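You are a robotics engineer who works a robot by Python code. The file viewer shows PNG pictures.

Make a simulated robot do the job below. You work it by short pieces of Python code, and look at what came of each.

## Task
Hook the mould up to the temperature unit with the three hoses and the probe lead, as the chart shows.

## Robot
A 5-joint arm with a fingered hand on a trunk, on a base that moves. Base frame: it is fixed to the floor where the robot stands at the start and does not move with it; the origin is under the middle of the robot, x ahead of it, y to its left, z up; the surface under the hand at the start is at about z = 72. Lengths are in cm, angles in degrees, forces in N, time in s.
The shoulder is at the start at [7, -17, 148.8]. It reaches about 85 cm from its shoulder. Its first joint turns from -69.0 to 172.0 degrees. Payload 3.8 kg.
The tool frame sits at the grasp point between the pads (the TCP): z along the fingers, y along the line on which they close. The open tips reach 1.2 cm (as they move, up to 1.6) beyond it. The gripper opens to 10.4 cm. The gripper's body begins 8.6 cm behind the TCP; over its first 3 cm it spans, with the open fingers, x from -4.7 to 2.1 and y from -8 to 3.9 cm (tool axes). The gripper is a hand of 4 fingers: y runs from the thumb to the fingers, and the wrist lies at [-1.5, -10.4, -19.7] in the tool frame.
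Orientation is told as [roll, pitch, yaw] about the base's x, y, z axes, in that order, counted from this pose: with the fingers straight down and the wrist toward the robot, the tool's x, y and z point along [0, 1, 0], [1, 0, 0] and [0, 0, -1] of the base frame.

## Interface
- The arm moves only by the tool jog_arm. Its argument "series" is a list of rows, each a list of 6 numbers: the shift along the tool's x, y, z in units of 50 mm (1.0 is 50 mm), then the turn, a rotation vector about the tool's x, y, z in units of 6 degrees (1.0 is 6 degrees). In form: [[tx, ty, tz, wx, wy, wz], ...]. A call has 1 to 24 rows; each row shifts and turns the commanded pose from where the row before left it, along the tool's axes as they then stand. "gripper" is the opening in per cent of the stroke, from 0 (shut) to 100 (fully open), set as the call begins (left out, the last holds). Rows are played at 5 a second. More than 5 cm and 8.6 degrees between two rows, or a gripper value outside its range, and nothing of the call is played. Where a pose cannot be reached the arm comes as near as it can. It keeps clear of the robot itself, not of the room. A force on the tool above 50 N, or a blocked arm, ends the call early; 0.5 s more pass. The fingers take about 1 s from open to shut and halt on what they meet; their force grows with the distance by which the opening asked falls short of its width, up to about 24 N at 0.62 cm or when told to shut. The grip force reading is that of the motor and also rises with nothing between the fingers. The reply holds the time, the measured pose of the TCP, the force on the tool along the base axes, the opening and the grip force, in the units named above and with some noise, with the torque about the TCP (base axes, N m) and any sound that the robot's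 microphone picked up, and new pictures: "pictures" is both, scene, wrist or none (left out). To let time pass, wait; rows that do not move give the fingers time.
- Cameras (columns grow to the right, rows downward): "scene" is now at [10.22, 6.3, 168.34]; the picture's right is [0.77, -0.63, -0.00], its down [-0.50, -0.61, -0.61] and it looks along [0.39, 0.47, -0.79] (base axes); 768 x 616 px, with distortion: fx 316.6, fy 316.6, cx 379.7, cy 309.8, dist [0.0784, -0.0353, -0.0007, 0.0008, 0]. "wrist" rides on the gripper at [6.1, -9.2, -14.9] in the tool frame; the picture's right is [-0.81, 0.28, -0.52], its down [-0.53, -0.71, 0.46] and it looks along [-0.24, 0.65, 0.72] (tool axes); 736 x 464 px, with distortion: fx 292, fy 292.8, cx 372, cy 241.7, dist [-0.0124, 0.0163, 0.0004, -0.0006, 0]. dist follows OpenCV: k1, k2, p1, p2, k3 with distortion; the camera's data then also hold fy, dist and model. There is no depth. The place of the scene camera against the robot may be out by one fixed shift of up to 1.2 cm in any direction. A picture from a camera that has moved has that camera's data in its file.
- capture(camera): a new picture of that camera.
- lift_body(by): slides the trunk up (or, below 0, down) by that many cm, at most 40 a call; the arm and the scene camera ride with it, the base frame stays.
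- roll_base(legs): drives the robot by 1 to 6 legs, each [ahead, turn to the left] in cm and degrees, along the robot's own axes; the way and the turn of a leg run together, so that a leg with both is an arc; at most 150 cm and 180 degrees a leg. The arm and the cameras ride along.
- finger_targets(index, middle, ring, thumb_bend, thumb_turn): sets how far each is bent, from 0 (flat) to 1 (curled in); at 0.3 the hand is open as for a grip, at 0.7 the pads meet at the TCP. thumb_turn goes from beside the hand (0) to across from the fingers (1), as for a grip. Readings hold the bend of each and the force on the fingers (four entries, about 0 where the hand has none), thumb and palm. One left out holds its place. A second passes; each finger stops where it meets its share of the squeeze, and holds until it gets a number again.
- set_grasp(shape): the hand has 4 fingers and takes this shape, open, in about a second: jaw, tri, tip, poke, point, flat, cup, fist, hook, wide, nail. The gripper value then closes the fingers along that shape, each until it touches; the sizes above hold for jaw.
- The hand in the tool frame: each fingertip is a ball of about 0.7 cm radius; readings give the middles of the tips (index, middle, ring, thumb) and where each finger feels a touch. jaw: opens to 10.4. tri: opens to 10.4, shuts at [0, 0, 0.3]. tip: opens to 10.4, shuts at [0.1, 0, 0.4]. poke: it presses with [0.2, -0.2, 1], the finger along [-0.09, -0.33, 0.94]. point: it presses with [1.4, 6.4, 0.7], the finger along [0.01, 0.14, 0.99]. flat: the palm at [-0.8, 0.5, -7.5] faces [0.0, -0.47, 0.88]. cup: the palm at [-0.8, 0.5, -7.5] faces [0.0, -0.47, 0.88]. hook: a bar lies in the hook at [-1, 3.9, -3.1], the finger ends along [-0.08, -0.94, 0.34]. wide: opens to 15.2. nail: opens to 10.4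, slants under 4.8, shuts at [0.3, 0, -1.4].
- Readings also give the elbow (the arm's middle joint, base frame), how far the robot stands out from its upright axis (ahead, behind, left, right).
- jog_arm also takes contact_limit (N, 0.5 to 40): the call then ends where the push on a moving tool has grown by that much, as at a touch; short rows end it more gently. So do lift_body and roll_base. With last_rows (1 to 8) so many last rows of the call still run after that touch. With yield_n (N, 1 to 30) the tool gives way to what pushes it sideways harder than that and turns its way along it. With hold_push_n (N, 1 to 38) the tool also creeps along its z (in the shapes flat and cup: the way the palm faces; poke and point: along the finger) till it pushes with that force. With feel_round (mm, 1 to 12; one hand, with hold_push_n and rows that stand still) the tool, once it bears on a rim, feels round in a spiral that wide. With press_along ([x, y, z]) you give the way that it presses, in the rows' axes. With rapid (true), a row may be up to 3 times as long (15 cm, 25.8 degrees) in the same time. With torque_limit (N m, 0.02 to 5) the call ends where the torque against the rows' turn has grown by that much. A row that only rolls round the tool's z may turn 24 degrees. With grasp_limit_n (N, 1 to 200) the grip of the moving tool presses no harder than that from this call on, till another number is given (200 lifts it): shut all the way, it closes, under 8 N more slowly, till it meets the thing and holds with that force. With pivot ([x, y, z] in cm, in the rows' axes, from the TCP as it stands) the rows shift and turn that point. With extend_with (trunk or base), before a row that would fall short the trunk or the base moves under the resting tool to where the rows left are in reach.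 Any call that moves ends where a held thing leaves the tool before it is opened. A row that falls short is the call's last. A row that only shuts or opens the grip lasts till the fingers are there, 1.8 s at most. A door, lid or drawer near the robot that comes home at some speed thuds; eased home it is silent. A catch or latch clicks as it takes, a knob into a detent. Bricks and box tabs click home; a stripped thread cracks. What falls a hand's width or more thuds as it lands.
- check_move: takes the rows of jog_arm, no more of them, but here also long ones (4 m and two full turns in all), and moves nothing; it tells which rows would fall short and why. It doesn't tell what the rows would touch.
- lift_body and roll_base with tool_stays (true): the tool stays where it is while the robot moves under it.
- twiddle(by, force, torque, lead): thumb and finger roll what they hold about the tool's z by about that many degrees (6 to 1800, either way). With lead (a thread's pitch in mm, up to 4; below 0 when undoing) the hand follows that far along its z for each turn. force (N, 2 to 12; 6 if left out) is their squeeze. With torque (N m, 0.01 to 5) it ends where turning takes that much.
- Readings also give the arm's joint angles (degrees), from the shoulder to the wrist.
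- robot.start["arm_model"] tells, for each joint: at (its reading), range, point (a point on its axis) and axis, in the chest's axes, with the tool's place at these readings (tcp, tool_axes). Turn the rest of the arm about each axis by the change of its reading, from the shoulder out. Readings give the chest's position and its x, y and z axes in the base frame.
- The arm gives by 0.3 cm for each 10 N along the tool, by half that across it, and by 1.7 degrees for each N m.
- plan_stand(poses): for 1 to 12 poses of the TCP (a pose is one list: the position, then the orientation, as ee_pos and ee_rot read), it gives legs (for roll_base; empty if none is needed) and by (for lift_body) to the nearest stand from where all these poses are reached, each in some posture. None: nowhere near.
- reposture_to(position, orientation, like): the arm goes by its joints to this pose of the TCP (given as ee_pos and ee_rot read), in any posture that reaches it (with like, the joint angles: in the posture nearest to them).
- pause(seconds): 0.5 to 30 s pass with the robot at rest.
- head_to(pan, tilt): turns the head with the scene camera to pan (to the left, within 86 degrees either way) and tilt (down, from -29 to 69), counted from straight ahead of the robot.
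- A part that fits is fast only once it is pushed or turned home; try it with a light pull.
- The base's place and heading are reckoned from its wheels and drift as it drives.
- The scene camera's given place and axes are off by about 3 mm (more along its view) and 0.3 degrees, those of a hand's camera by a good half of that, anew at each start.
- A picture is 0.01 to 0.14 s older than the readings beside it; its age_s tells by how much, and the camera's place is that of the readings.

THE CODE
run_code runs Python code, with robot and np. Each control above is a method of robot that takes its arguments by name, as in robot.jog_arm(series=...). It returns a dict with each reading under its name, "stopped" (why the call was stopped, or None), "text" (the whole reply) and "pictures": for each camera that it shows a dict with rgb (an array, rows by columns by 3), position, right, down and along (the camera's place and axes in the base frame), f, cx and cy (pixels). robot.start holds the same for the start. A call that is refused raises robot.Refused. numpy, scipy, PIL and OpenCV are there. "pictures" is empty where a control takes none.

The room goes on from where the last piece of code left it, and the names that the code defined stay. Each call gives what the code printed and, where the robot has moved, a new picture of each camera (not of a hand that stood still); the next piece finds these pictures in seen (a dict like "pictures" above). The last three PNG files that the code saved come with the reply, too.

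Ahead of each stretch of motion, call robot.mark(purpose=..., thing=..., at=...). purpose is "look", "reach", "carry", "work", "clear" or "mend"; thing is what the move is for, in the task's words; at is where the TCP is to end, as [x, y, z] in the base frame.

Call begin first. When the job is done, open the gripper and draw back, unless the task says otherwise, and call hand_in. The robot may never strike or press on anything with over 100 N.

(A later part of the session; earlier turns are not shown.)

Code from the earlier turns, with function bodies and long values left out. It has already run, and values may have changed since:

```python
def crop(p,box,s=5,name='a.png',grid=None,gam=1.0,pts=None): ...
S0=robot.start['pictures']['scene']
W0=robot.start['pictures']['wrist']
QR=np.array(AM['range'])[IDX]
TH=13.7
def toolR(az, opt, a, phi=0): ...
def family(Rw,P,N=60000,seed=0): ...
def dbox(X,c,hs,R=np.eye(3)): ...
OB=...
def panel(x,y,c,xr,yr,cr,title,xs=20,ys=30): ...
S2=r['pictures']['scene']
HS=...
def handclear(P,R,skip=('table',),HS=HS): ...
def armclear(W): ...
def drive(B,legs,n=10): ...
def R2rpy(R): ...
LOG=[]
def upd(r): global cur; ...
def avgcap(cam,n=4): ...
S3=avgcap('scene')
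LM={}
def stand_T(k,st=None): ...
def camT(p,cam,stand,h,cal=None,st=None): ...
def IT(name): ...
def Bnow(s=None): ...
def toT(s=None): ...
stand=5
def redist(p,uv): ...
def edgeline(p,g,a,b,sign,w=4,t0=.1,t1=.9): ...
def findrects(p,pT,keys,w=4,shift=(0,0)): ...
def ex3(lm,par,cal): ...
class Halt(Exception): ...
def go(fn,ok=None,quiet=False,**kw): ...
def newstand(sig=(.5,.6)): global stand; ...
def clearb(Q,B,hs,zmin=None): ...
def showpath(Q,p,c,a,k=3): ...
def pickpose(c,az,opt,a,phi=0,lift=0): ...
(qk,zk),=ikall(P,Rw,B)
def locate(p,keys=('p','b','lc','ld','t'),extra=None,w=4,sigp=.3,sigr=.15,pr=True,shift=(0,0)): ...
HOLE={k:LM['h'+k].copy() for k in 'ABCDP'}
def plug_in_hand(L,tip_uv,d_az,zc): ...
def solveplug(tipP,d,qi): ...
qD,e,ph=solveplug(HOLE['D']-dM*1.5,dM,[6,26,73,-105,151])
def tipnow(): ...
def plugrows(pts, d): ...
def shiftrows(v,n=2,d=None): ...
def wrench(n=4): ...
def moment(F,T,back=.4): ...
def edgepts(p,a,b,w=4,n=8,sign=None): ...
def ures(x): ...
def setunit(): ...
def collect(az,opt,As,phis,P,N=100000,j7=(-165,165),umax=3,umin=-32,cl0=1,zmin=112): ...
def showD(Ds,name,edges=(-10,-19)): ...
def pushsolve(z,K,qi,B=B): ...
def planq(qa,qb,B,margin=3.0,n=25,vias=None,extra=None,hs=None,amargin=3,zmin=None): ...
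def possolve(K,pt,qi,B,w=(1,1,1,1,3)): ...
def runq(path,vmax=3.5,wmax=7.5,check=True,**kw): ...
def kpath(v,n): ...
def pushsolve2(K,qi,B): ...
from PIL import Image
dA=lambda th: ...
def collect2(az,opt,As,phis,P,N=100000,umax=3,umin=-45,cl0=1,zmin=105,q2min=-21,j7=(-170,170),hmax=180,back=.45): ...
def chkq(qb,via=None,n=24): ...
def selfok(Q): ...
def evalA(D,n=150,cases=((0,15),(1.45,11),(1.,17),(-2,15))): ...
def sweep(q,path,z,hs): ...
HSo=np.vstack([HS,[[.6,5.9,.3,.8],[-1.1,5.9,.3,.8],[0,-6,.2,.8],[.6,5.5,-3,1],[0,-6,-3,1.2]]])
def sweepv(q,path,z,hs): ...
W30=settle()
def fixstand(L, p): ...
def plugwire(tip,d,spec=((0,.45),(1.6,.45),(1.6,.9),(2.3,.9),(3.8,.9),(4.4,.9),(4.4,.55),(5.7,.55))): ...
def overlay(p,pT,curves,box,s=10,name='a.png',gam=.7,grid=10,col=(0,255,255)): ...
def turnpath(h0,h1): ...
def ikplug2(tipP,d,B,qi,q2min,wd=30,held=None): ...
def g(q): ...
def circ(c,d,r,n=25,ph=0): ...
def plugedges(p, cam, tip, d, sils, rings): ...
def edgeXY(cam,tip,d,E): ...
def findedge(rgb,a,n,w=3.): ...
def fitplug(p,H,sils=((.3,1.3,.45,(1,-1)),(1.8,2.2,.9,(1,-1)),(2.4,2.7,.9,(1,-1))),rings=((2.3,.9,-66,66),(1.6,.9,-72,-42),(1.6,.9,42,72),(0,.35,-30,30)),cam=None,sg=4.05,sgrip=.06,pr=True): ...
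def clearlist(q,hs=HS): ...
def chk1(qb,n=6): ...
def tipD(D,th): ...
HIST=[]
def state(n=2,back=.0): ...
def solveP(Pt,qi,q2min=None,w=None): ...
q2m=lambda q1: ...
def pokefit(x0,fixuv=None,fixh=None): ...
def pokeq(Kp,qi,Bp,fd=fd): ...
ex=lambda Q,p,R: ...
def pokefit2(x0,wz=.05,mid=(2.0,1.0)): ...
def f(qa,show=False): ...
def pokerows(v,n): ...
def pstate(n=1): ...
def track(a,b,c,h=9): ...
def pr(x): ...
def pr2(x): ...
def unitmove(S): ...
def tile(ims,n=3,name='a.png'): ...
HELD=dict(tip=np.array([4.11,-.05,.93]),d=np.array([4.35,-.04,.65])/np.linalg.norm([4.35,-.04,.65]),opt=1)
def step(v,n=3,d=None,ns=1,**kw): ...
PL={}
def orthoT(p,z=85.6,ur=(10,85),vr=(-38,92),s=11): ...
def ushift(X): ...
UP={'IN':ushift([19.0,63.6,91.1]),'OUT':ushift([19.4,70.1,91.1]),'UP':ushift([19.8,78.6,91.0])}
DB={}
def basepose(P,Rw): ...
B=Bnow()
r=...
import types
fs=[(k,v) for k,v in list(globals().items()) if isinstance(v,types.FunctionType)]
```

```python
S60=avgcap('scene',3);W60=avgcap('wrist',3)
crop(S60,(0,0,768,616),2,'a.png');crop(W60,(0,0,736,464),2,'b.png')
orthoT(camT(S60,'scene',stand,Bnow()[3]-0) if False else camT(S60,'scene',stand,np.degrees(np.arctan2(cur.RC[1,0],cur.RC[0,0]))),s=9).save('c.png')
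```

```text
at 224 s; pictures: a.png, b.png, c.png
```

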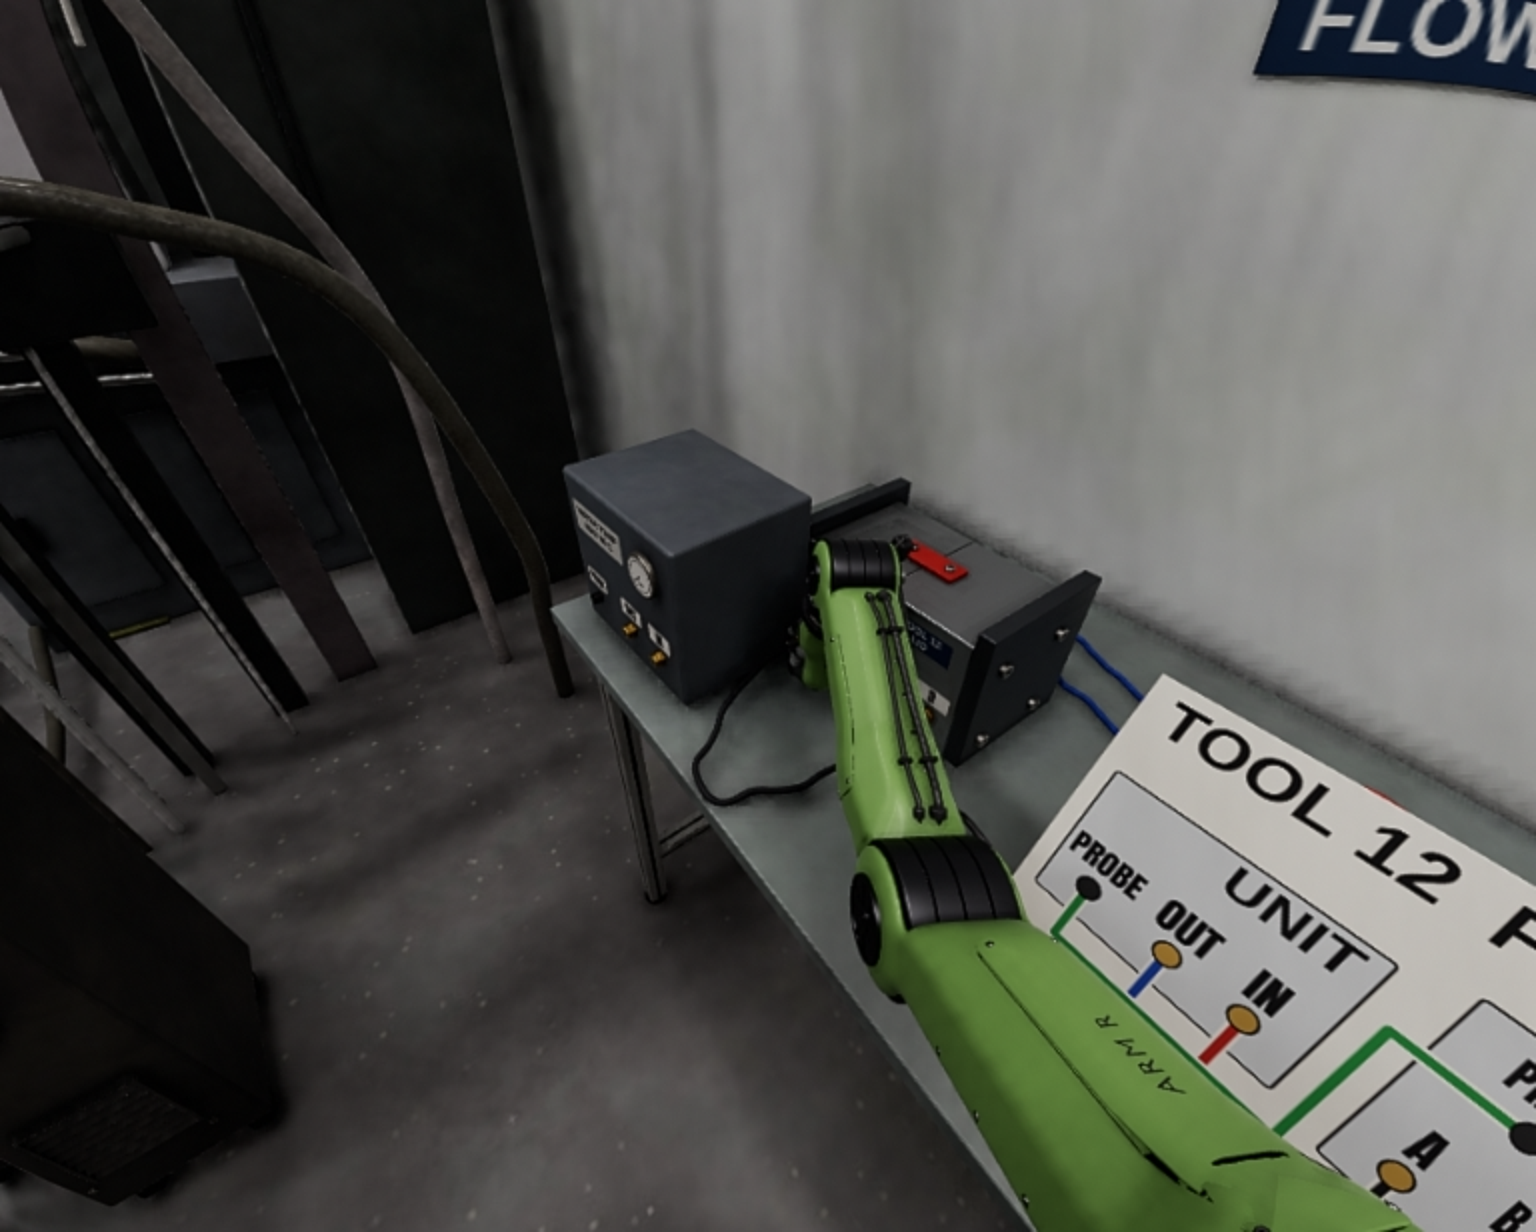

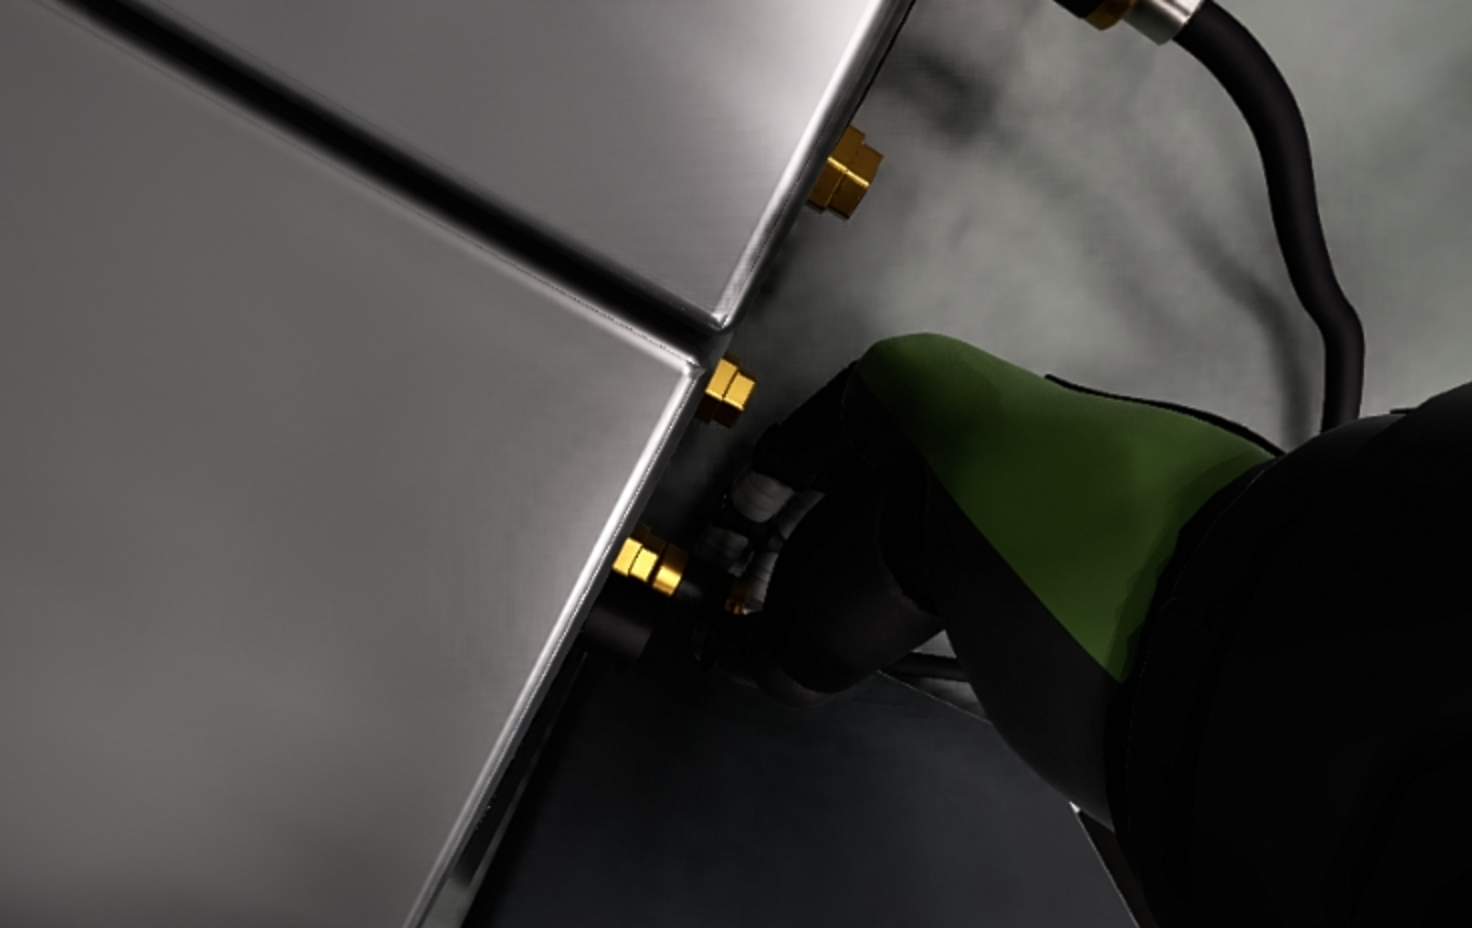

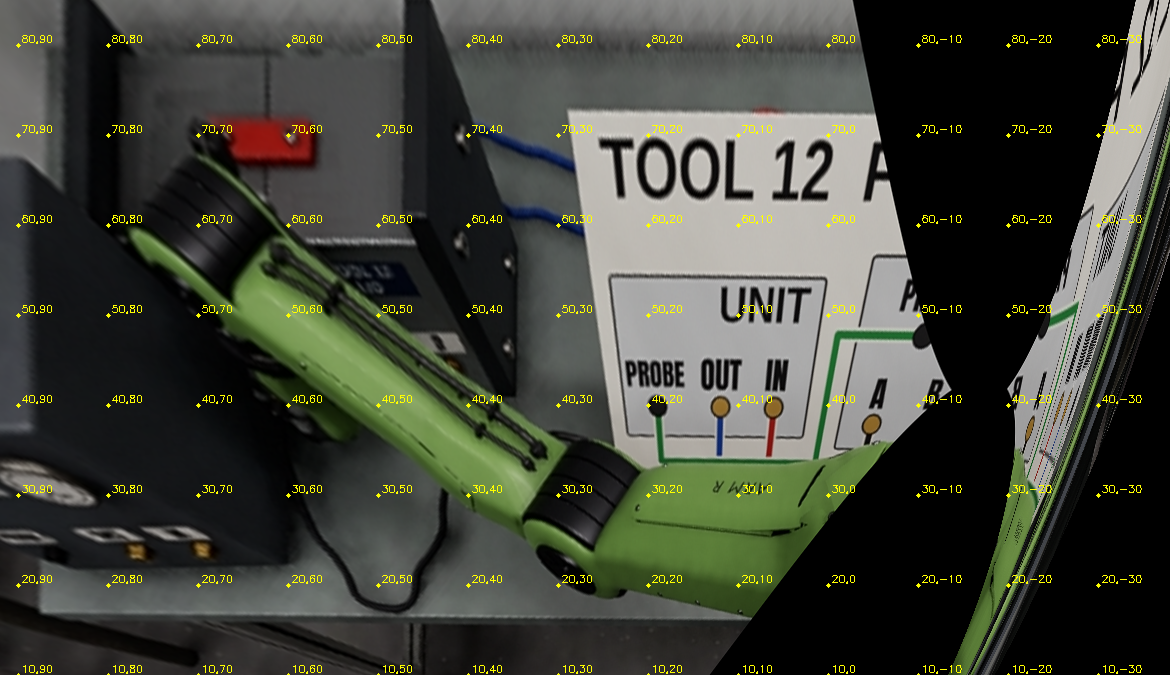

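```python
orthoT(IT('S0'),z=85.7,s=11).save('a.png');orthoT(IT('S2'),z=85.7,s=11).save('b.png');crop(S3,(0,0,768,616),2,'c.png')
```

```text
at 224 s; pictures: a.png, b.png, c.png
```

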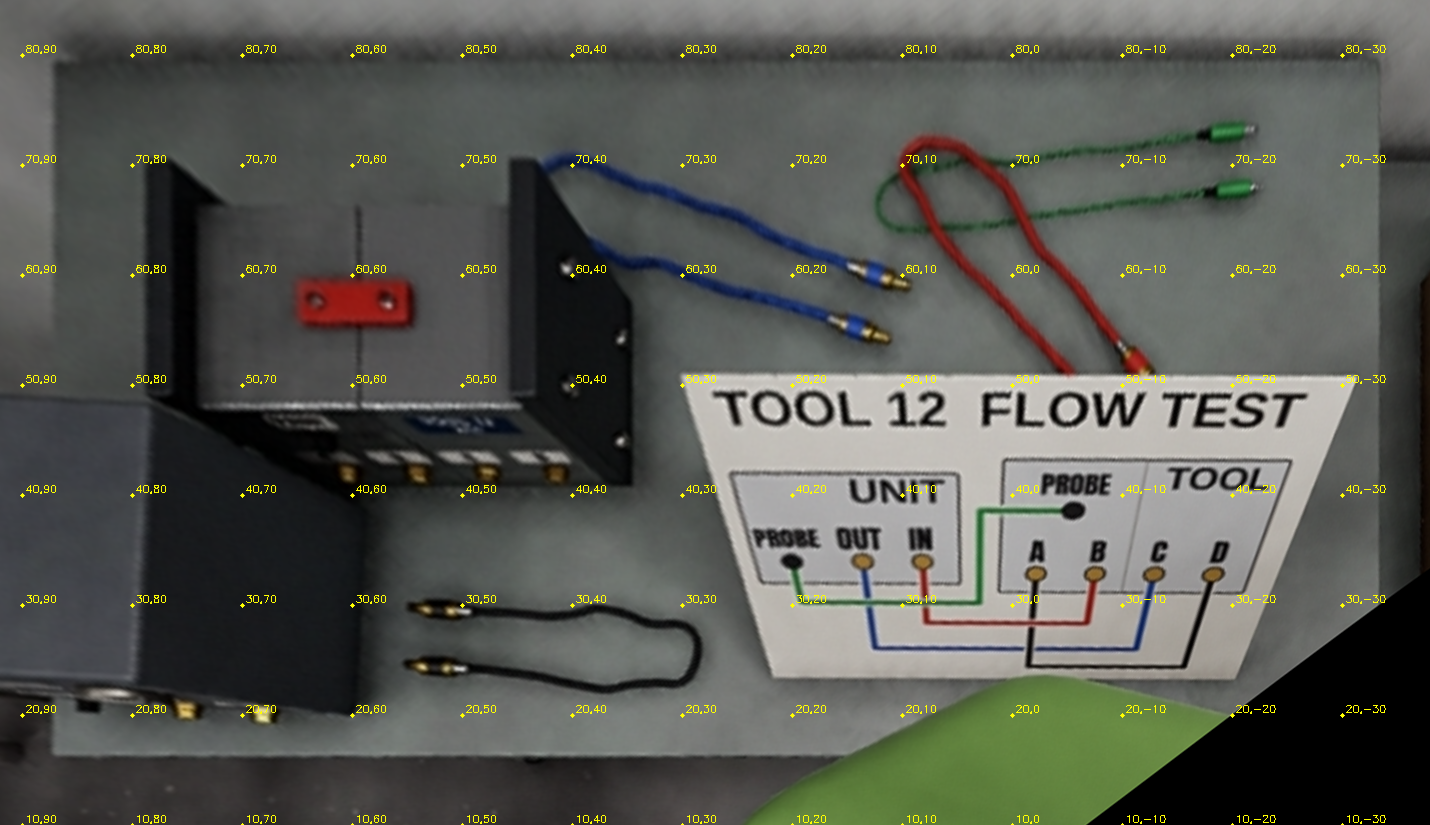

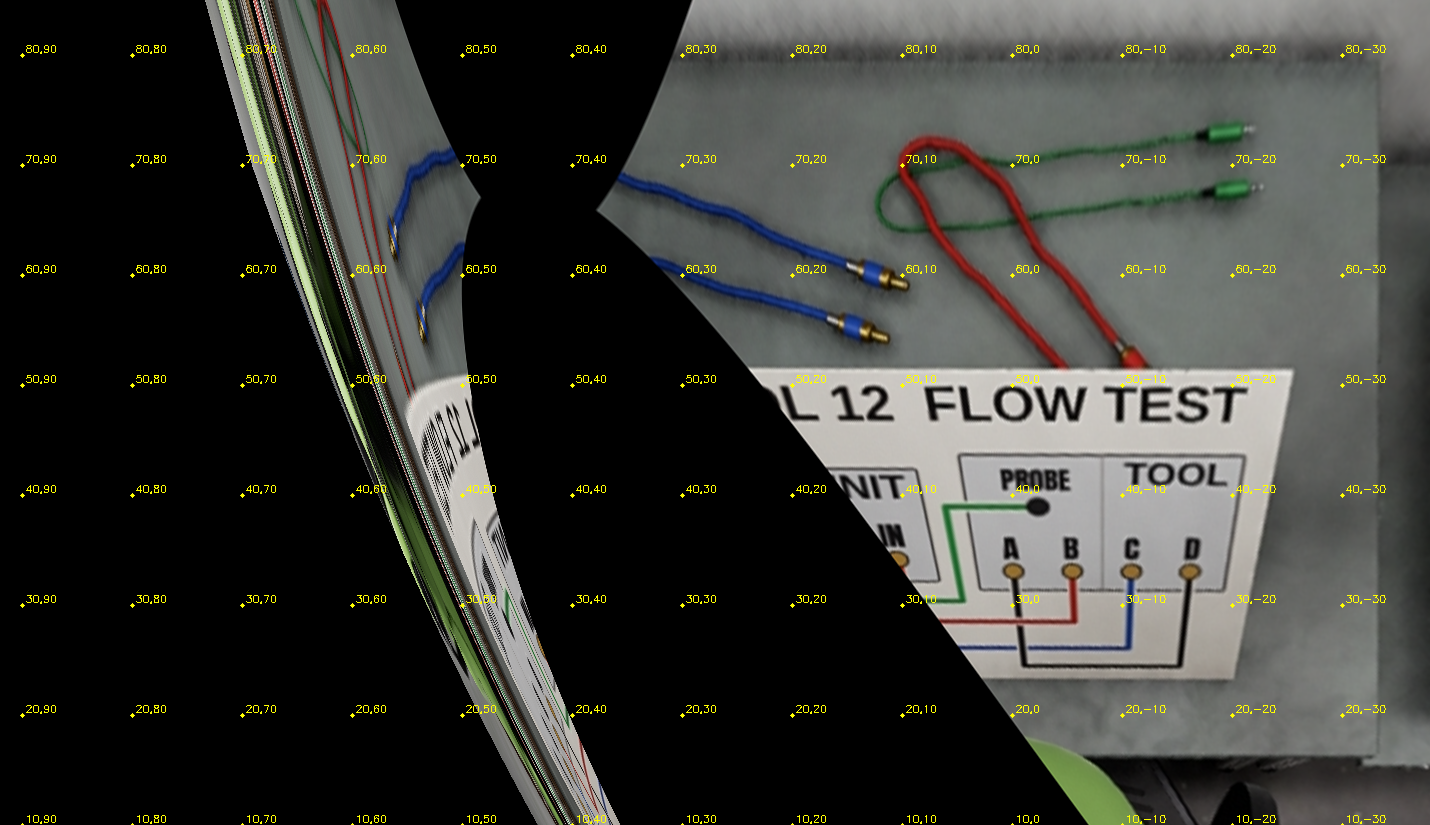

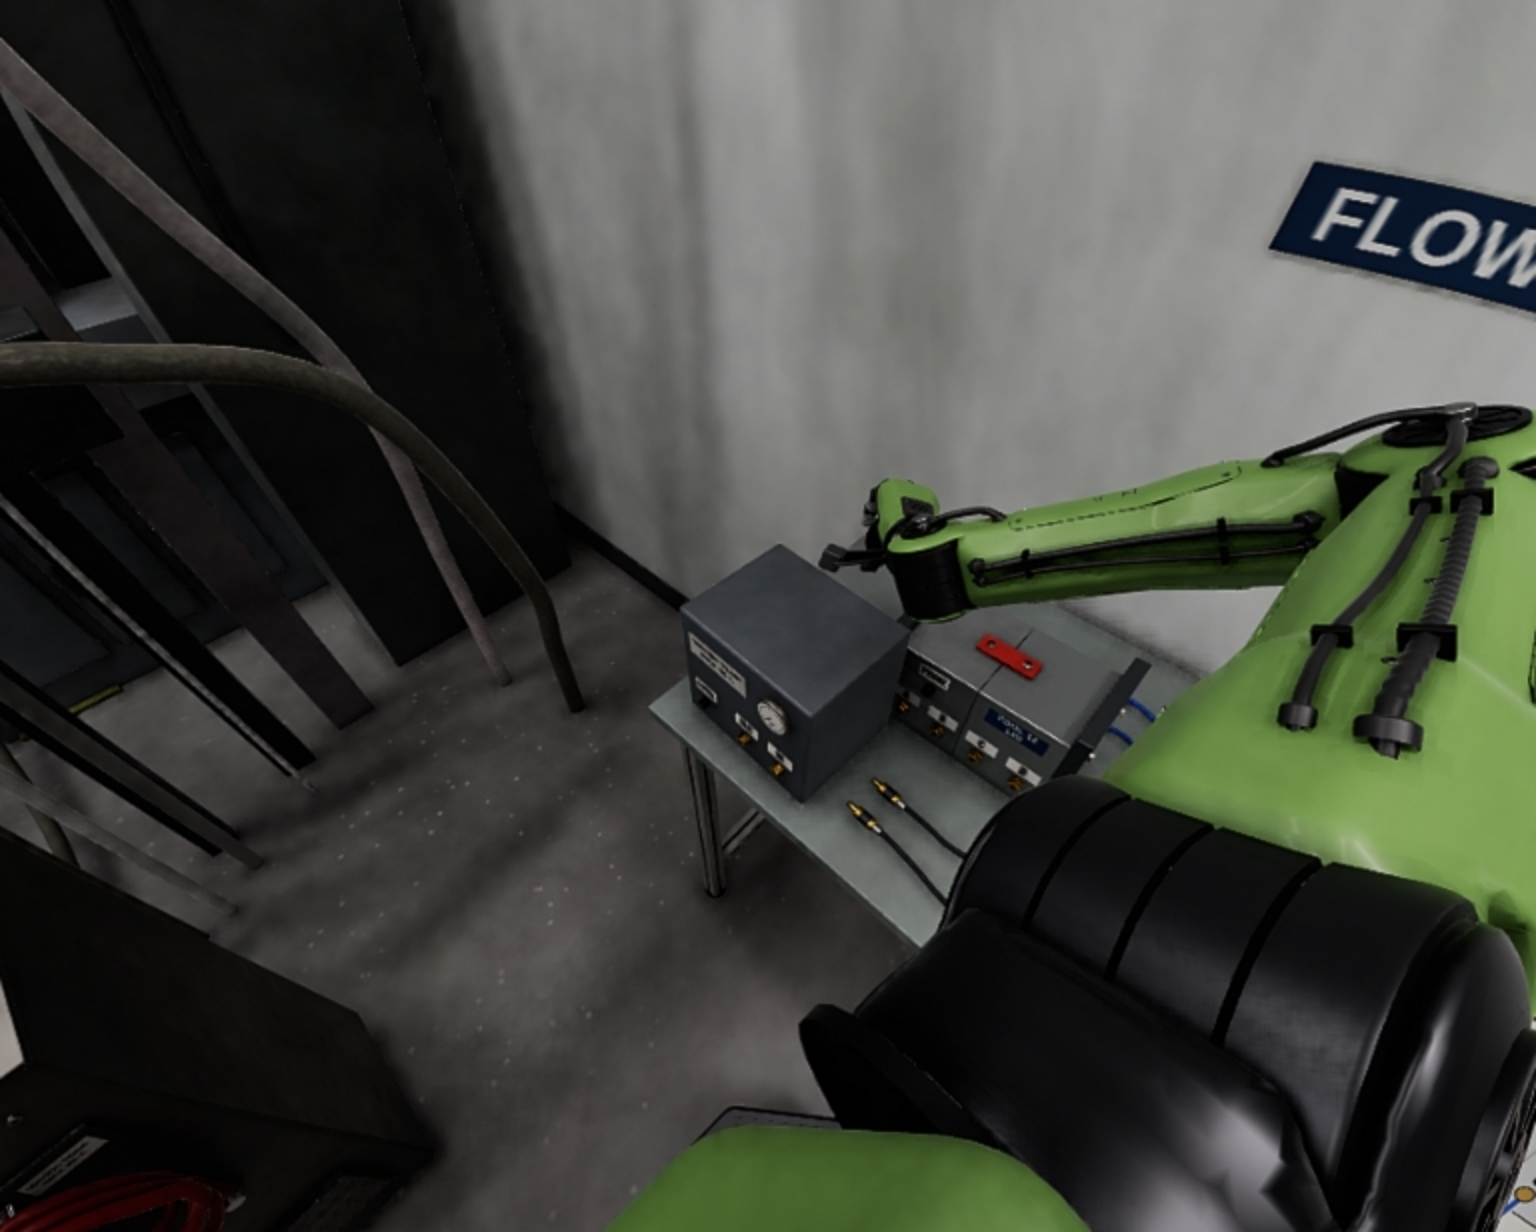

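```python
print(r['text'] if isinstance(r,dict) else '')
print(robot.start['text'][:1500])
for i in range(0,len(LOG),max(1,len(LOG)//40)):
    s=LOG[i];print(i,np.round(s.q),s.C.round(1),round(np.degrees(np.arctan2(s.RC[1,0],s.RC[0,0])),1),s.P.round(1))
print(TH,qD,qk)
```

```text
legs: None
by: None
time_s: 0.0
ee_pos: [49.36, -34.23, 115.36]
ee_rot: [-0.1, -0.1, 0.1]
force: [0.2, -0.5, -0.2]
torque: [0.02, 0.01, 0.01]
finger_gap: 10.36
gripper_force: 0.0
shape: jaw
bend: [0.3, 0.3, 0.3, 0.3, 0.97]
finger forces: [0.0, 0.0, 0.0, 0.1, 0.0, 0.0]
fingertips: [[0.55, 5.85, 0.27], [-1.11, 5.9, 0.41], [-2.83, 5.83, -0.12], [0.06, -5.89, 0.22]]
joint angles: [-52.9, 132.3, 0.0, 113.3, 0.0, -23.3, 132.3]
elbow: [27.11, -41.82, 160.05]
trunk travel left (down, up): [-94.0, 0.0]
robot x, y, heading: [-0.21, -0.06, -0.3]
stands out: [56.9, 27.2, 30.9, 49.7]
chest position: [-0.01, 0.04, 148.74]
chest axes: [[1.0, 0.0, -0.0001], [0.0, 1.0, 0.0002], [0.0001, -0.0002, 1.0]]
head pan, tilt: [50.6, 52.3]
0 [-53. 132. 113. -23. 132.] [ -0.    0.  148.7] 0.0 [ 49.4 -34.2 115.4]
3 [-34.  52. 116. -75. 128.] [-25.8  20.  148.9] 96.7 [ 16.6  57.  101.7]
6 [-36.  53. 116. -73. 129.] [-25.9  20.  134.3] 96.7 [16.6 56.4 87.1]
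9 [-36.  53. 117. -73. 130.] [-25.8  19.9 136.5] 96.7 [16.4 56.6 89.5]
12 [  -3.   31.  124. -100.   81.] [-25.9  19.9 128. ] 80.3 [15.7 56.5 90. ]
15 [  -3.   31.  124. -100.   81.] [-25.9  19.9 132.9] 80.3 [15.9 56.5 94.5]
18 [   9.   28.   69. -104.  150.] [-26.   19.9 145.8] 80.3 [27.1 46.5 90. ]
21 [   8.   27.   70. -104.  151.] [-25.9  20.  145.8] 80.3 [26.6 46.4 89.6]
24 [   9.   27.   69. -104.  150.] [-26.2  19.7 145.7] 80.3 [26.3 46.5 89.6]
27 [   9.   27.   70. -104.  150.] [-26.1  19.9 145.8] 80.3 [26.5 46.6 89.9]
30 [   7.   27.   72. -105.  152.] [-25.8  20.  145.9] 80.3 [25.8 46.4 89.8]
33 [   8.   27.   71. -105.  151.] [-26.   19.8 145.9] 80.3 [25.7 46.3 89.7]
36 [  10.   26.   68. -106.  154.] [-25.9  19.8 145.8] 80.3 [25.8 46.3 89.8]
39 [  10.   27.   67. -106.  153.] [-26.1  19.9 145.9] 80.3 [26.2 46.3 89.8]
42 [  11.   27.   66. -106.  152.] [-26.3  19.8 145.8] 80.3 [26.5 46.5 90. ]
45 [  12.   27.   66. -106.  152.] [-26.3  19.8 145.8] 80.3 [26.6 46.4 90.1]
48 [  12.   27.   66. -106.  152.] [-26.1  19.7 145.9] 80.3 [26.4 46.4 90.2]
51 [  12.   27.   66. -106.  152.] [-26.2  19.8 145.8] 80.3 [26.7 46.5 90.3]
54 [  12.   27.   65. -106.  152.] [-26.3  19.8 145.8] 80.3 [26.6 46.6 90.4]
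57 [  13.   27.   64. -106.  152.] [-26.2  19.8 145.9] 80.3 [27.2 46.7 90.4]
60 [  13.   27.   63. -106.  151.] [-26.4  19.7 146. ] 80.3 [27.  46.7 90.4]
63 [  11.   27.   68. -106.  153.] [-25.6  19.9 146. ] 80.3 [26.8 46.6 90.3]
66 [-11.  27.  61.  31. 111.] [-25.9  20.  146. ] 80.3 [17.3 60.  94.9]
69 [  1.  22.  48.  31. 112.] [-25.8  19.2 145.8] 80.2 [18.  64.9 93. ]
72 [  2.  21.  46.  33. 112.] [-25.5  18.8 145.8] 80.0 [18.  65.  93.2]
75 [-16.  20. 119. -98. 134.] [-25.8  20.  145.9] 80.2 [ 9.5 48.8 95.9]
78 [  -1.   34.   86. -104.  134.] [-11.1  -1.5 145.9] 124.5 [10.9 55.  94.1]
81 [  -1.   34.   86. -103.  134.] [-11.1  -1.6 138.3] 124.5 [11.  55.1 86.5]
84 [  10.   22.   94. -108.  129.] [-11.2  -1.5 143.3] 91.8 [23.7 45.4 95.8]
87 [  59.  -18.   45. -100.  146.] [-11.2  -1.5 143.3] 58.4 [ 18.8  59.5 112.3]
90 [ 47. -18.  60. -85. 145.] [-11.1  -1.5 121.5] 58.4 [21.1 62.1 89.7]
93 [ 49. -17.  57. -84. 145.] [-11.1  -1.5 121.5] 58.4 [22.1 62.4 89.7]
96 [ 50. -17.  55. -84. 144.] [-11.3  -1.5 121.6] 58.4 [22.2 62.5 89.6]
99 [ 51. -16.  53. -84. 144.] [-11.2  -1.6 121.6] 58.4 [22.4 62.3 89.7]
102 [ 52. -16.  52. -84. 144.] [-11.4  -1.6 121.6] 58.4 [22.6 62.6 89.6]
105 [ 52. -16.  52. -84. 145.] [-11.4  -1.7 121.6] 58.4 [22.8 62.6 89.7]
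108 [ 53. -16.  50. -84. 145.] [-11.4  -1.8 121.6] 58.4 [23.1 62.6 89.4]
111 [ 53. -16.  50. -84. 145.] [-11.4  -1.8 121.6] 58.4 [22.8 62.6 89.5]
114 [ 55. -16.  47. -83. 145.] [-11.2  -1.8 121.5] 58.4 [23.9 62.9 90.3]
117 [  42.  -15.   85. -107.  145.] [-11.2  -1.5 121.6] 58.3 [24.1 54.3 95. ]
120 [ 42. -12.  91. -83. 149.] [-11.2  -1.5 121.6] 66.8 [ 22.1  63.8 105.6]
123 [ 44. -12.  90. -84. 150.] [-11.   -2.  121.7] 66.8 [ 22.   63.8 106. ]
126 [ 46. -12.  88. -86. 151.] [-10.7  -2.  121.6] 66.7 [ 22.1  64.3 107.2]
129 [ 47. -12.  86. -84. 151.] [-10.8  -2.2 121.5] 66.7 [ 22.6  64.8 107.4]
132 [  43.   -9.   83. -108.  142.] [-11.1  -1.5 121.6] 66.8 [21.4 57.5 94.3]
135 [ 45. -10.  66. -87. 145.] [-11.1  -1.5 121.6] 66.8 [21.7 63.  89.3]
138 [ 45. -10.  66. -86. 155.] [-11.1  -1.6 121.6] 66.8 [21.4 63.6 89.6]
141 [ 46. -10.  64. -86. 155.] [-11.2  -1.5 121.6] 66.8 [21.6 63.6 89.5]
144 [ 49.  -9.  60. -87. 155.] [-11.3  -1.5 121.7] 66.8 [22.3 63.9 89.5]
147 [ 49.  -9.  59. -87. 155.] [-11.3  -1.5 121.7] 66.8 [22.4 63.9 89.6]
150 [ 48.  -9.  62. -87. 155.] [-11.   -1.4 121.6] 66.7 [22.7 64.  89.8]
13.7 [   6.47   26.53   74.08 -106.34  151.48] [  -2.75   31.45  123.86 -100.61   81.06]
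at 224 s; pictures: none, as the robot has not moved
```

```python
def samp(poses,N=60000,umax=1.5,umin=-40,cl0=1,zmin=108,legd=33,hs=None,hcl=0.5,skip=('table','foot')):
    out=[]
    for k,(P,Rw,tag) in enumerate(poses):
        hc=handclear(P,Rw,skip,HSo if hs is None else hs)
        if hc<hcl: continue
        Q,C,h,W,e=family(Rw,np.array(P,float),N,k)
        ok=(C[:,0]<umax)&(C[:,0]>umin)&(np.hypot(C[:,0]-20.7,C[:,1]-85.5)>legd)&(np.hypot(C[:,0]-20.7,C[:,1]+30)>legd)&(C[:,2]<147.5)&(C[:,2]>zmin)&(Q[:,1]>-13.5-np.clip(Q[:,0]-40,-99,20)*.25)&(Q[:,0]>-62)&(Q[:,1]<142)&(Q[:,2]>20)&(Q[:,2]<136)&(abs(Q[:,4])<165)&(abs(Q[:,3])<108)
        Q,C,h,W=Q[ok],C[ok],h[ok],W[ok]
        if len(Q)==0: continue
        cl=armclear(W);ok=cl>cl0
        out.append(np.c_[C,h,Q,cl,np.full(len(Q),hc),np.tile(tag,(len(Q),1))][ok])
    return np.vstack(out) if out else np.zeros((0,14))
tip,d=PL['b2'];c_b2=tip-d*4.05;az_b2=np.degrees(np.arctan2(d[1],d[0]));print(c_b2,az_b2)
poses=[(*pickpose(c_b2,az_b2+da,-1,a,ph),(da,a,ph)) for da in(-12,0,12) for a in(12,16,22) for ph in(-8,0,8)]
Db2=samp(poses,150000,umax=2)
for da in(-12,0,12):
  for a in(12,16,22):
    for ph in(-8,0,8):
        D=Db2[(Db2[:,11]==da)&(Db2[:,12]==a)&(Db2[:,13]==ph)]
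        if len(D): print(da,a,ph,len(D),D[D[:,9].argmax(),:11].round(1))
print([ (h[0].round(0).tolist(),h[4][3].round(2).tolist()) for h in HIST[-14:]])
```

```text
[60.21 13.2  85.98] -109.42885512243727
-12 12 -8 13 [ -7.2  65.7 108.8   6.8  69.9  37.8  32.8 -78.    0.5   2.3   8.5]
-12 12 0 46 [-11.8  66.3 112.2  12.6  68.1  42.6  23.1 -60.5   4.4   2.2   7.4]
-12 12 8 301 [ -0.3  58.1 138.4  82.2 -59.1  38.5  22.3  -0.6 137.3   4.1   6.4]
-12 16 -8 57 [-10.3  64.2 115.3  17.7  65.7  46.6  20.9 -65.9   3.2   2.5   7.7]
-12 16 0 105 [-10.5  65.6 122.5  15.4  56.3  42.9  20.2 -50.2  10.6   2.7   6.6]
-12 16 8 209 [-10.1  65.9 129.7  19.2  41.6  44.8  21.4 -35.5  23.9   2.8   5.7]
-12 22 -8 77 [ -0.   59.  144.3  21.3  29.7  37.8  20.  -40.7  27.3   4.    6.6]
-12 22 0 124 [ -6.   63.6 135.5  22.8  34.4  44.6  21.3 -40.4  25.6   3.7   5.5]
-12 22 8 169 [ -2.6  58.5 145.   45.4  -7.1  48.6  26.4 -29.3  72.7   3.7   4.6]
0 12 0 123 [  1.6  40.7 146.5  87.7 -61.5  38.2  50.5 -18.8 132.3   3.5   8.3]
0 12 8 86 [  1.6  30.  144.5  80.9 -60.5  48.3  79.9 -52.7 133.    2.7   7.7]
0 16 -8 8 [ -8.5  67.  109.4   7.1  76.1  37.9  20.2 -67.8 -14.6   2.1   8. ]
0 16 0 58 [  0.4  58.  137.7  81.1 -61.4  40.1  21.7   9.4 125.7   3.9   7.4]
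0 16 8 179 [ -6.   66.  129.2  64.  -61.6  58.5  22.7   9.3 124.8   3.1   6.8]
0 22 -8 74 [ -7.6  67.1 120.3   9.   62.3  38.   21.  -57.  -10.3   2.9   6.7]
0 22 0 144 [ -8.   67.9 124.1   6.6  55.3  35.1  24.1 -46.1  -4.7   2.6   6.2]
0 22 8 588 [ -2.8  59.4 138.6  74.1 -52.8  45.6  23.1  -5.  116.1   4.    5.7]
12 12 -8 44 [  1.8  38.7 146.9  92.5 -62.   36.   43.1  -3.3 124.    5.1  10. ]
12 12 0 184 [  1.9  26.7 145.6  82.2 -61.7  49.6  78.8 -41.2 125.2   4.4   8.5]
12 12 8 139 [  1.9  20.4 139.5  75.3 -60.2  60.4  99.6 -65.5 126.8   3.2   7. ]
12 16 -8 7 [  2.   46.8 144.1  91.  -60.7  34.1  29.2   7.3 118.6   4.1   9. ]
12 16 0 182 [  1.8  30.6 147.   81.3 -58.3  46.3  72.1 -39.  118.2   4.    8.8]
12 16 8 146 [  1.1  21.4 143.   85.9 -61.3  51.2  87.4 -59.4 127.7   2.8   7.3]
12 22 -8 20 [ -7.   67.  110.6  -3.3  72.5  25.7  27.2 -66.9 -27.    1.8   7.7]
12 22 0 338 [  1.5  37.2 146.2  84.1 -61.8  43.4  64.2 -34.  117.2   3.7   7.5]
12 22 8 104 [  1.8  24.6 143.8  84.4 -58.1  48.2  84.7 -62.2 119.6   2.5   7.3]
[([-7.0, -2.0, -0.0], [-0.07, -1.48, 0.32]), ([-13.0, -4.0, -1.0], [-0.24, -1.41, 0.29]), ([-16.0, -6.0, -1.0], [-0.16, -1.43, 0.3]), ([-13.0, -6.0, -1.0], [-0.31, -1.19, 0.14]), ([-18.0, -7.0, -2.0], [-0.38, -1.13, 0.21]), ([-18.0, -10.0, -5.0], [-0.39, -1.04, 0.17]), ([-6.0, -13.0, 0.0], [-0.02, -0.57, 0.02]), ([-1.0, -0.0, -1.0], [-0.07, -1.31, 0.32]), ([-6.0, -1.0, -1.0], [-0.15, -1.29, 0.37]), ([-8.0, -2.0, -1.0], [-0.2, -1.34, 0.29]), ([-15.0, -2.0, -0.0], [-0.28, -1.27, 0.28]), ([-16.0, -1.0, -1.0], [-0.2, -1.35, 0.34]), ([-14.0, -3.0, -2.0], [-0.27, -1.29, 0.31]), ([3.0, -1.0, -2.0], [-0.07, -1.32, 0.34])]
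at 224 s; pictures: none, as the robot has not moved
```

```python
OB['gauge']=(np.array([20.3,67.,101.]),np.array([1.0,3.,3.]),np.eye(3))
def inspose(mouth,az,opt,a,ph,depth=1.6):
    Rw=toolR(az,opt,a,ph);c=np.array(mouth)+dA(az)*(depth-4.05);return c-Rw@np.array([0,0,.35]),Rw
pC=[(*inspose(HOLE['C'],0,-1,a,ph),(0,a,ph)) for a in(14,) for ph in(-20,-10,0,10,20)]
print([round(handclear(P,R,('foot',),HSo),2) for P,R,t in pC])
DC=samp(pC,60000,umax=2,hcl=0.1)
pP2=[(*pickpose((25,33),az,1,11.5,0),(az,11.5,0)) for az in(90,120,150,180)]
DP2=samp(pP2,60000,umax=2)
pO=[(*inspose(UP['OUT'],.8,1,9,ph),(0,9,ph)) for ph in(-20,0,20,40,60,80,100)]
print([round(handclear(P,R,('foot',),HSo),2) for P,R,t in pO])
DO=samp(pO,60000,umax=2,hcl=0.1,umin=-35)
pb=[(*pickpose(c_b2,az_b2+da,-1,a,ph),(da,a,ph)) for da in(6,12) for a in(13,) for ph in(0,)]
Db=samp(pb,400000,umax=2)
def showC(Ds,name,edges=(-6,-18)):
    cols=[]
    for k,D,ci,cr in Ds:
        D=D[np.random.default_rng(0).permutation(len(D))]
        cols.append(np.vstack([panel(X[:,1],X[:,3],X[:,ci],(100,-30),(-40,150),cr,k+t) for X,t in ((D[(D[:,0]>edges[0])],' u>%d'%edges[0]),(D[(D[:,0]<=edges[0])&(D[:,0]>edges[1])],' mid'),(D[D[:,0]<=edges[1]],' u<%d'%edges[1]))]))
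    Image.fromarray(np.hstack(cols)).save(name)
showC([('b2 (cl)',Db,9,(0,6)),('C B (phi)',DC,13,(-20,20)),('pick2 A (az)',DP2,11,(90,180)),('OUT A (phi)',DO,13,(-20,100))],'a.png')
```

```text
[0.49, -0.51, -1.55, -1.73, -1.09]
[-0.99, -1.99, -0.4, -0.42, -2.0, -0.64, -1.02]
at 224 s; pictures: a.png
```

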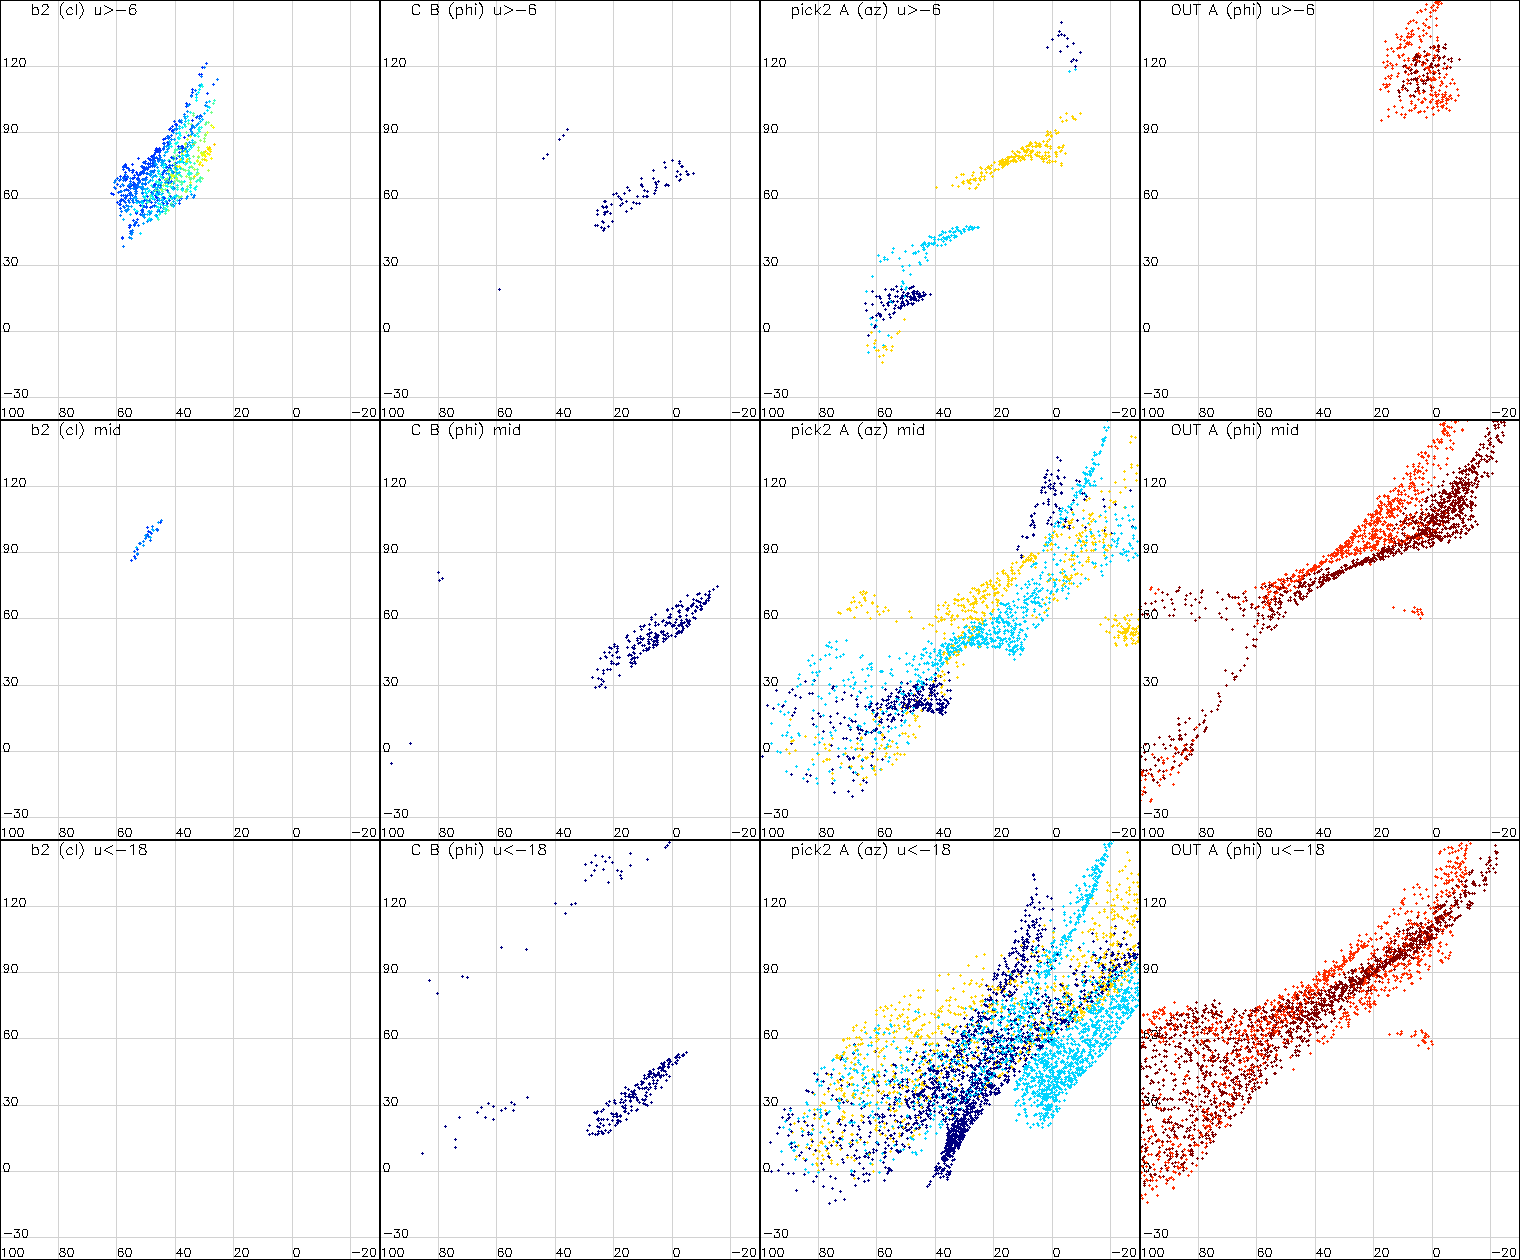

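```python
def cl_(P,R,hs=HS,lim=1.2):
    X=hs[:,:3]@R.T+P;o={}
    for k,b in OB.items():
        d=dbox(X,*b)-hs[:,3]
        if d.min()<lim: o[k]=(round(d.min(),1),hs[d.argmin(),:3].round(1).tolist())
    return o
for a in(14,18,22):
  for ph in(-20,0,20,40):
    print('C B',a,ph,cl_(*inspose(HOLE['C'],0,-1,a,ph)))
for a in(9,13):
  for ph in(-20,0,20,40,60,80):
    print('OUT A',a,ph,cl_(*inspose(UP['OUT'],.8,1,a,ph)))
for ph in(-40,-20,0,20,40,60):
    print('OUT B',14,ph,cl_(*inspose(UP['OUT'],.8,-1,14,ph)))
for ph in(0,10,20,30,40):
    print('C A',9,ph,cl_(*inspose(HOLE['C'],0,1,9,ph)),'B A',cl_(*inspose(HOLE['B'],0,1,9,ph)))
print(inspose(HOLE['C'],0,-1,14,0))
```

```text
C B 14 -20 {'mould': (1.1, [-2.7, 2.0, -3.8])}
C B 14 0 {'mould': (1.1, [-2.7, 2.0, -3.8])}
C B 14 20 {'mould': (1.1, [-2.7, 2.0, -3.8]), 'plugD': (0.1, [0.0, -3.4, -2.7])}
C B 14 40 {'mould': (1.1, [-2.7, 2.0, -3.8]), 'chart': (-0.3, [-1.5, -10.4, -19.7]), 'plugD': (-1.2, [0.0, -3.8, -3.9])}
C B 18 -20 {}
C B 18 0 {}
C B 18 20 {'plugD': (0.1, [0.0, -3.4, -2.7])}
C B 18 40 {'chart': (-0.7, [-1.5, -10.4, -19.7]), 'plugD': (-1.3, [0.0, -3.8, -3.9])}
C B 22 -20 {}
C B 22 0 {}
C B 22 20 {'plugD': (0.1, [0.0, -3.4, -2.7])}
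C B 22 40 {'chart': (-0.9, [-1.5, -10.4, -19.7]), 'plugD': (-1.4, [0.0, -3.8, -3.9])}
OUT A 9 -20 {'unit': (-1.0, [6.1, -9.2, -14.9]), 'gauge': (0.5, [1.1, 3.3, -5.3])}
OUT A 9 0 {'unit': (-2.0, [6.1, -9.2, -14.9]), 'gauge': (0.6, [1.1, 2.9, -6.7])}
OUT A 9 20 {'unit': (-0.4, [6.1, -9.2, -14.9]), 'gauge': (0.7, [1.1, 2.6, -8.0])}
OUT A 9 40 {'unit': (-0.4, [6.1, -9.2, -14.9]), 'gauge': (0.8, [0.4, 0.8, -9.0])}
OUT A 9 60 {'unit': (-2.0, [6.1, -9.2, -14.9])}
OUT A 9 80 {}
OUT A 13 -20 {'unit': (-0.5, [6.1, -9.2, -14.9]), 'gauge': (0.9, [1.1, 3.3, -5.3])}
OUT A 13 0 {'unit': (-0.9, [6.1, -9.2, -14.9]), 'gauge': (1.1, [1.1, 2.9, -6.7])}
OUT A 13 20 {'unit': (0.1, [6.1, -9.2, -14.9])}
OUT A 13 40 {'unit': (0.0, [6.1, -9.2, -14.9])}
OUT A 13 60 {'unit': (-0.9, [6.1, -9.2, -14.9])}
OUT A 13 80 {}
OUT B 14 -40 {'unit': (0.9, [-2.7, 2.0, -3.8])}
OUT B 14 -20 {'unit': (0.9, [-2.7, 2.0, -3.8]), 'gauge': (0.2, [-2.9, -3.1, -12.0])}
OUT B 14 0 {'unit': (0.9, [-2.7, 2.0, -3.8]), 'gauge': (-0.5, [-3.0, 0.8, -9.0])}
OUT B 14 20 {'unit': (0.9, [-2.7, 2.0, -3.8]), 'gauge': (-0.8, [-3.0, 0.8, -9.0])}
OUT B 14 40 {'unit': (0.9, [-2.7, 2.0, -3.8]), 'gauge': (-0.8, [-3.0, 0.8, -9.0])}
OUT B 14 60 {'unit': (0.9, [-2.7, 2.0, -3.8]), 'gauge': (-0.2, [-2.9, 2.6, -8.0])}
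C A 9 0 {'unit': (-1.0, [-1.5, -10.4, -19.7])} B A {'unit': (-5.3, [-1.5, -8.8, -17.5]), 'plateL': (0.1, [6.1, -9.2, -14.9]), 'nutB': (1.0, [0.9, 1.6, 0.4])}
C A 9 10 {'plugD': (0.9, [-0.9, 3.2, -2.3])} B A {'unit': (-2.1, [-1.5, -8.8, -17.5]), 'nutB': (1.0, [0.9, 1.6, 0.4])}
C A 9 20 {'plugD': (0.3, [-0.9, 3.4, -3.1])} B A {'nutB': (0.9, [0.9, 1.6, 0.4])}
C A 9 30 {'plugD': (-0.4, [-0.9, 3.4, -3.1])} B A {'nutB': (0.9, [0.9, 1.6, 0.4])}
C A 9 40 {'plugD': (-0.9, [-0.9, 3.6, -4.0])} B A {'nutB': (0.9, [0.9, 1.6, 0.4])}
(array([37.25, 45.7 , 89.84]), array([[-0.97, -0.  ,  0.24],
       [-0.  ,  1.  ,  0.  ],
       [-0.24,  0.  , -0.97]]))
at 224 s; pictures: none, as the robot has not moved
```

```python
def hB(s=None):
    s=s or cur;return np.degrees(np.arctan2(s.RC[1,0],s.RC[0,0]))
S60T=camT(S60,'scene',stand,hB())
crop(S60,(270,220,360,360),8,'b.png',10,.7)
DC=samp([(*inspose(HOLE['C'],0,-1,12,ph),(0,12,ph)) for ph in(-20,-10,0,10,17)],100000,umax=2,hcl=0.1,hs=HS)
DO=samp([(*inspose(UP['OUT'],.8,1,9,ph),(0,9,ph)) for ph in(75,85,95,105)],60000,umax=2,hcl=0.1,umin=-35,hs=HS)
DP2=samp([(*pickpose((25,33),az,1,11.5,0),(az,11.5,0)) for az in(90,105,120,135,150,165,180)],100000,umax=2,hs=HS)
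showC([('b2 (cl)',Db,9,(0,6)),('C B (phi)',DC,13,(-20,20)),('pick2 A (az)',DP2,11,(90,180)),('OUT A (phi)',DO,13,(75,105))],'a.png',edges=(-3,-12))
```

```text
at 224 s; pictures: b.png, a.png
```

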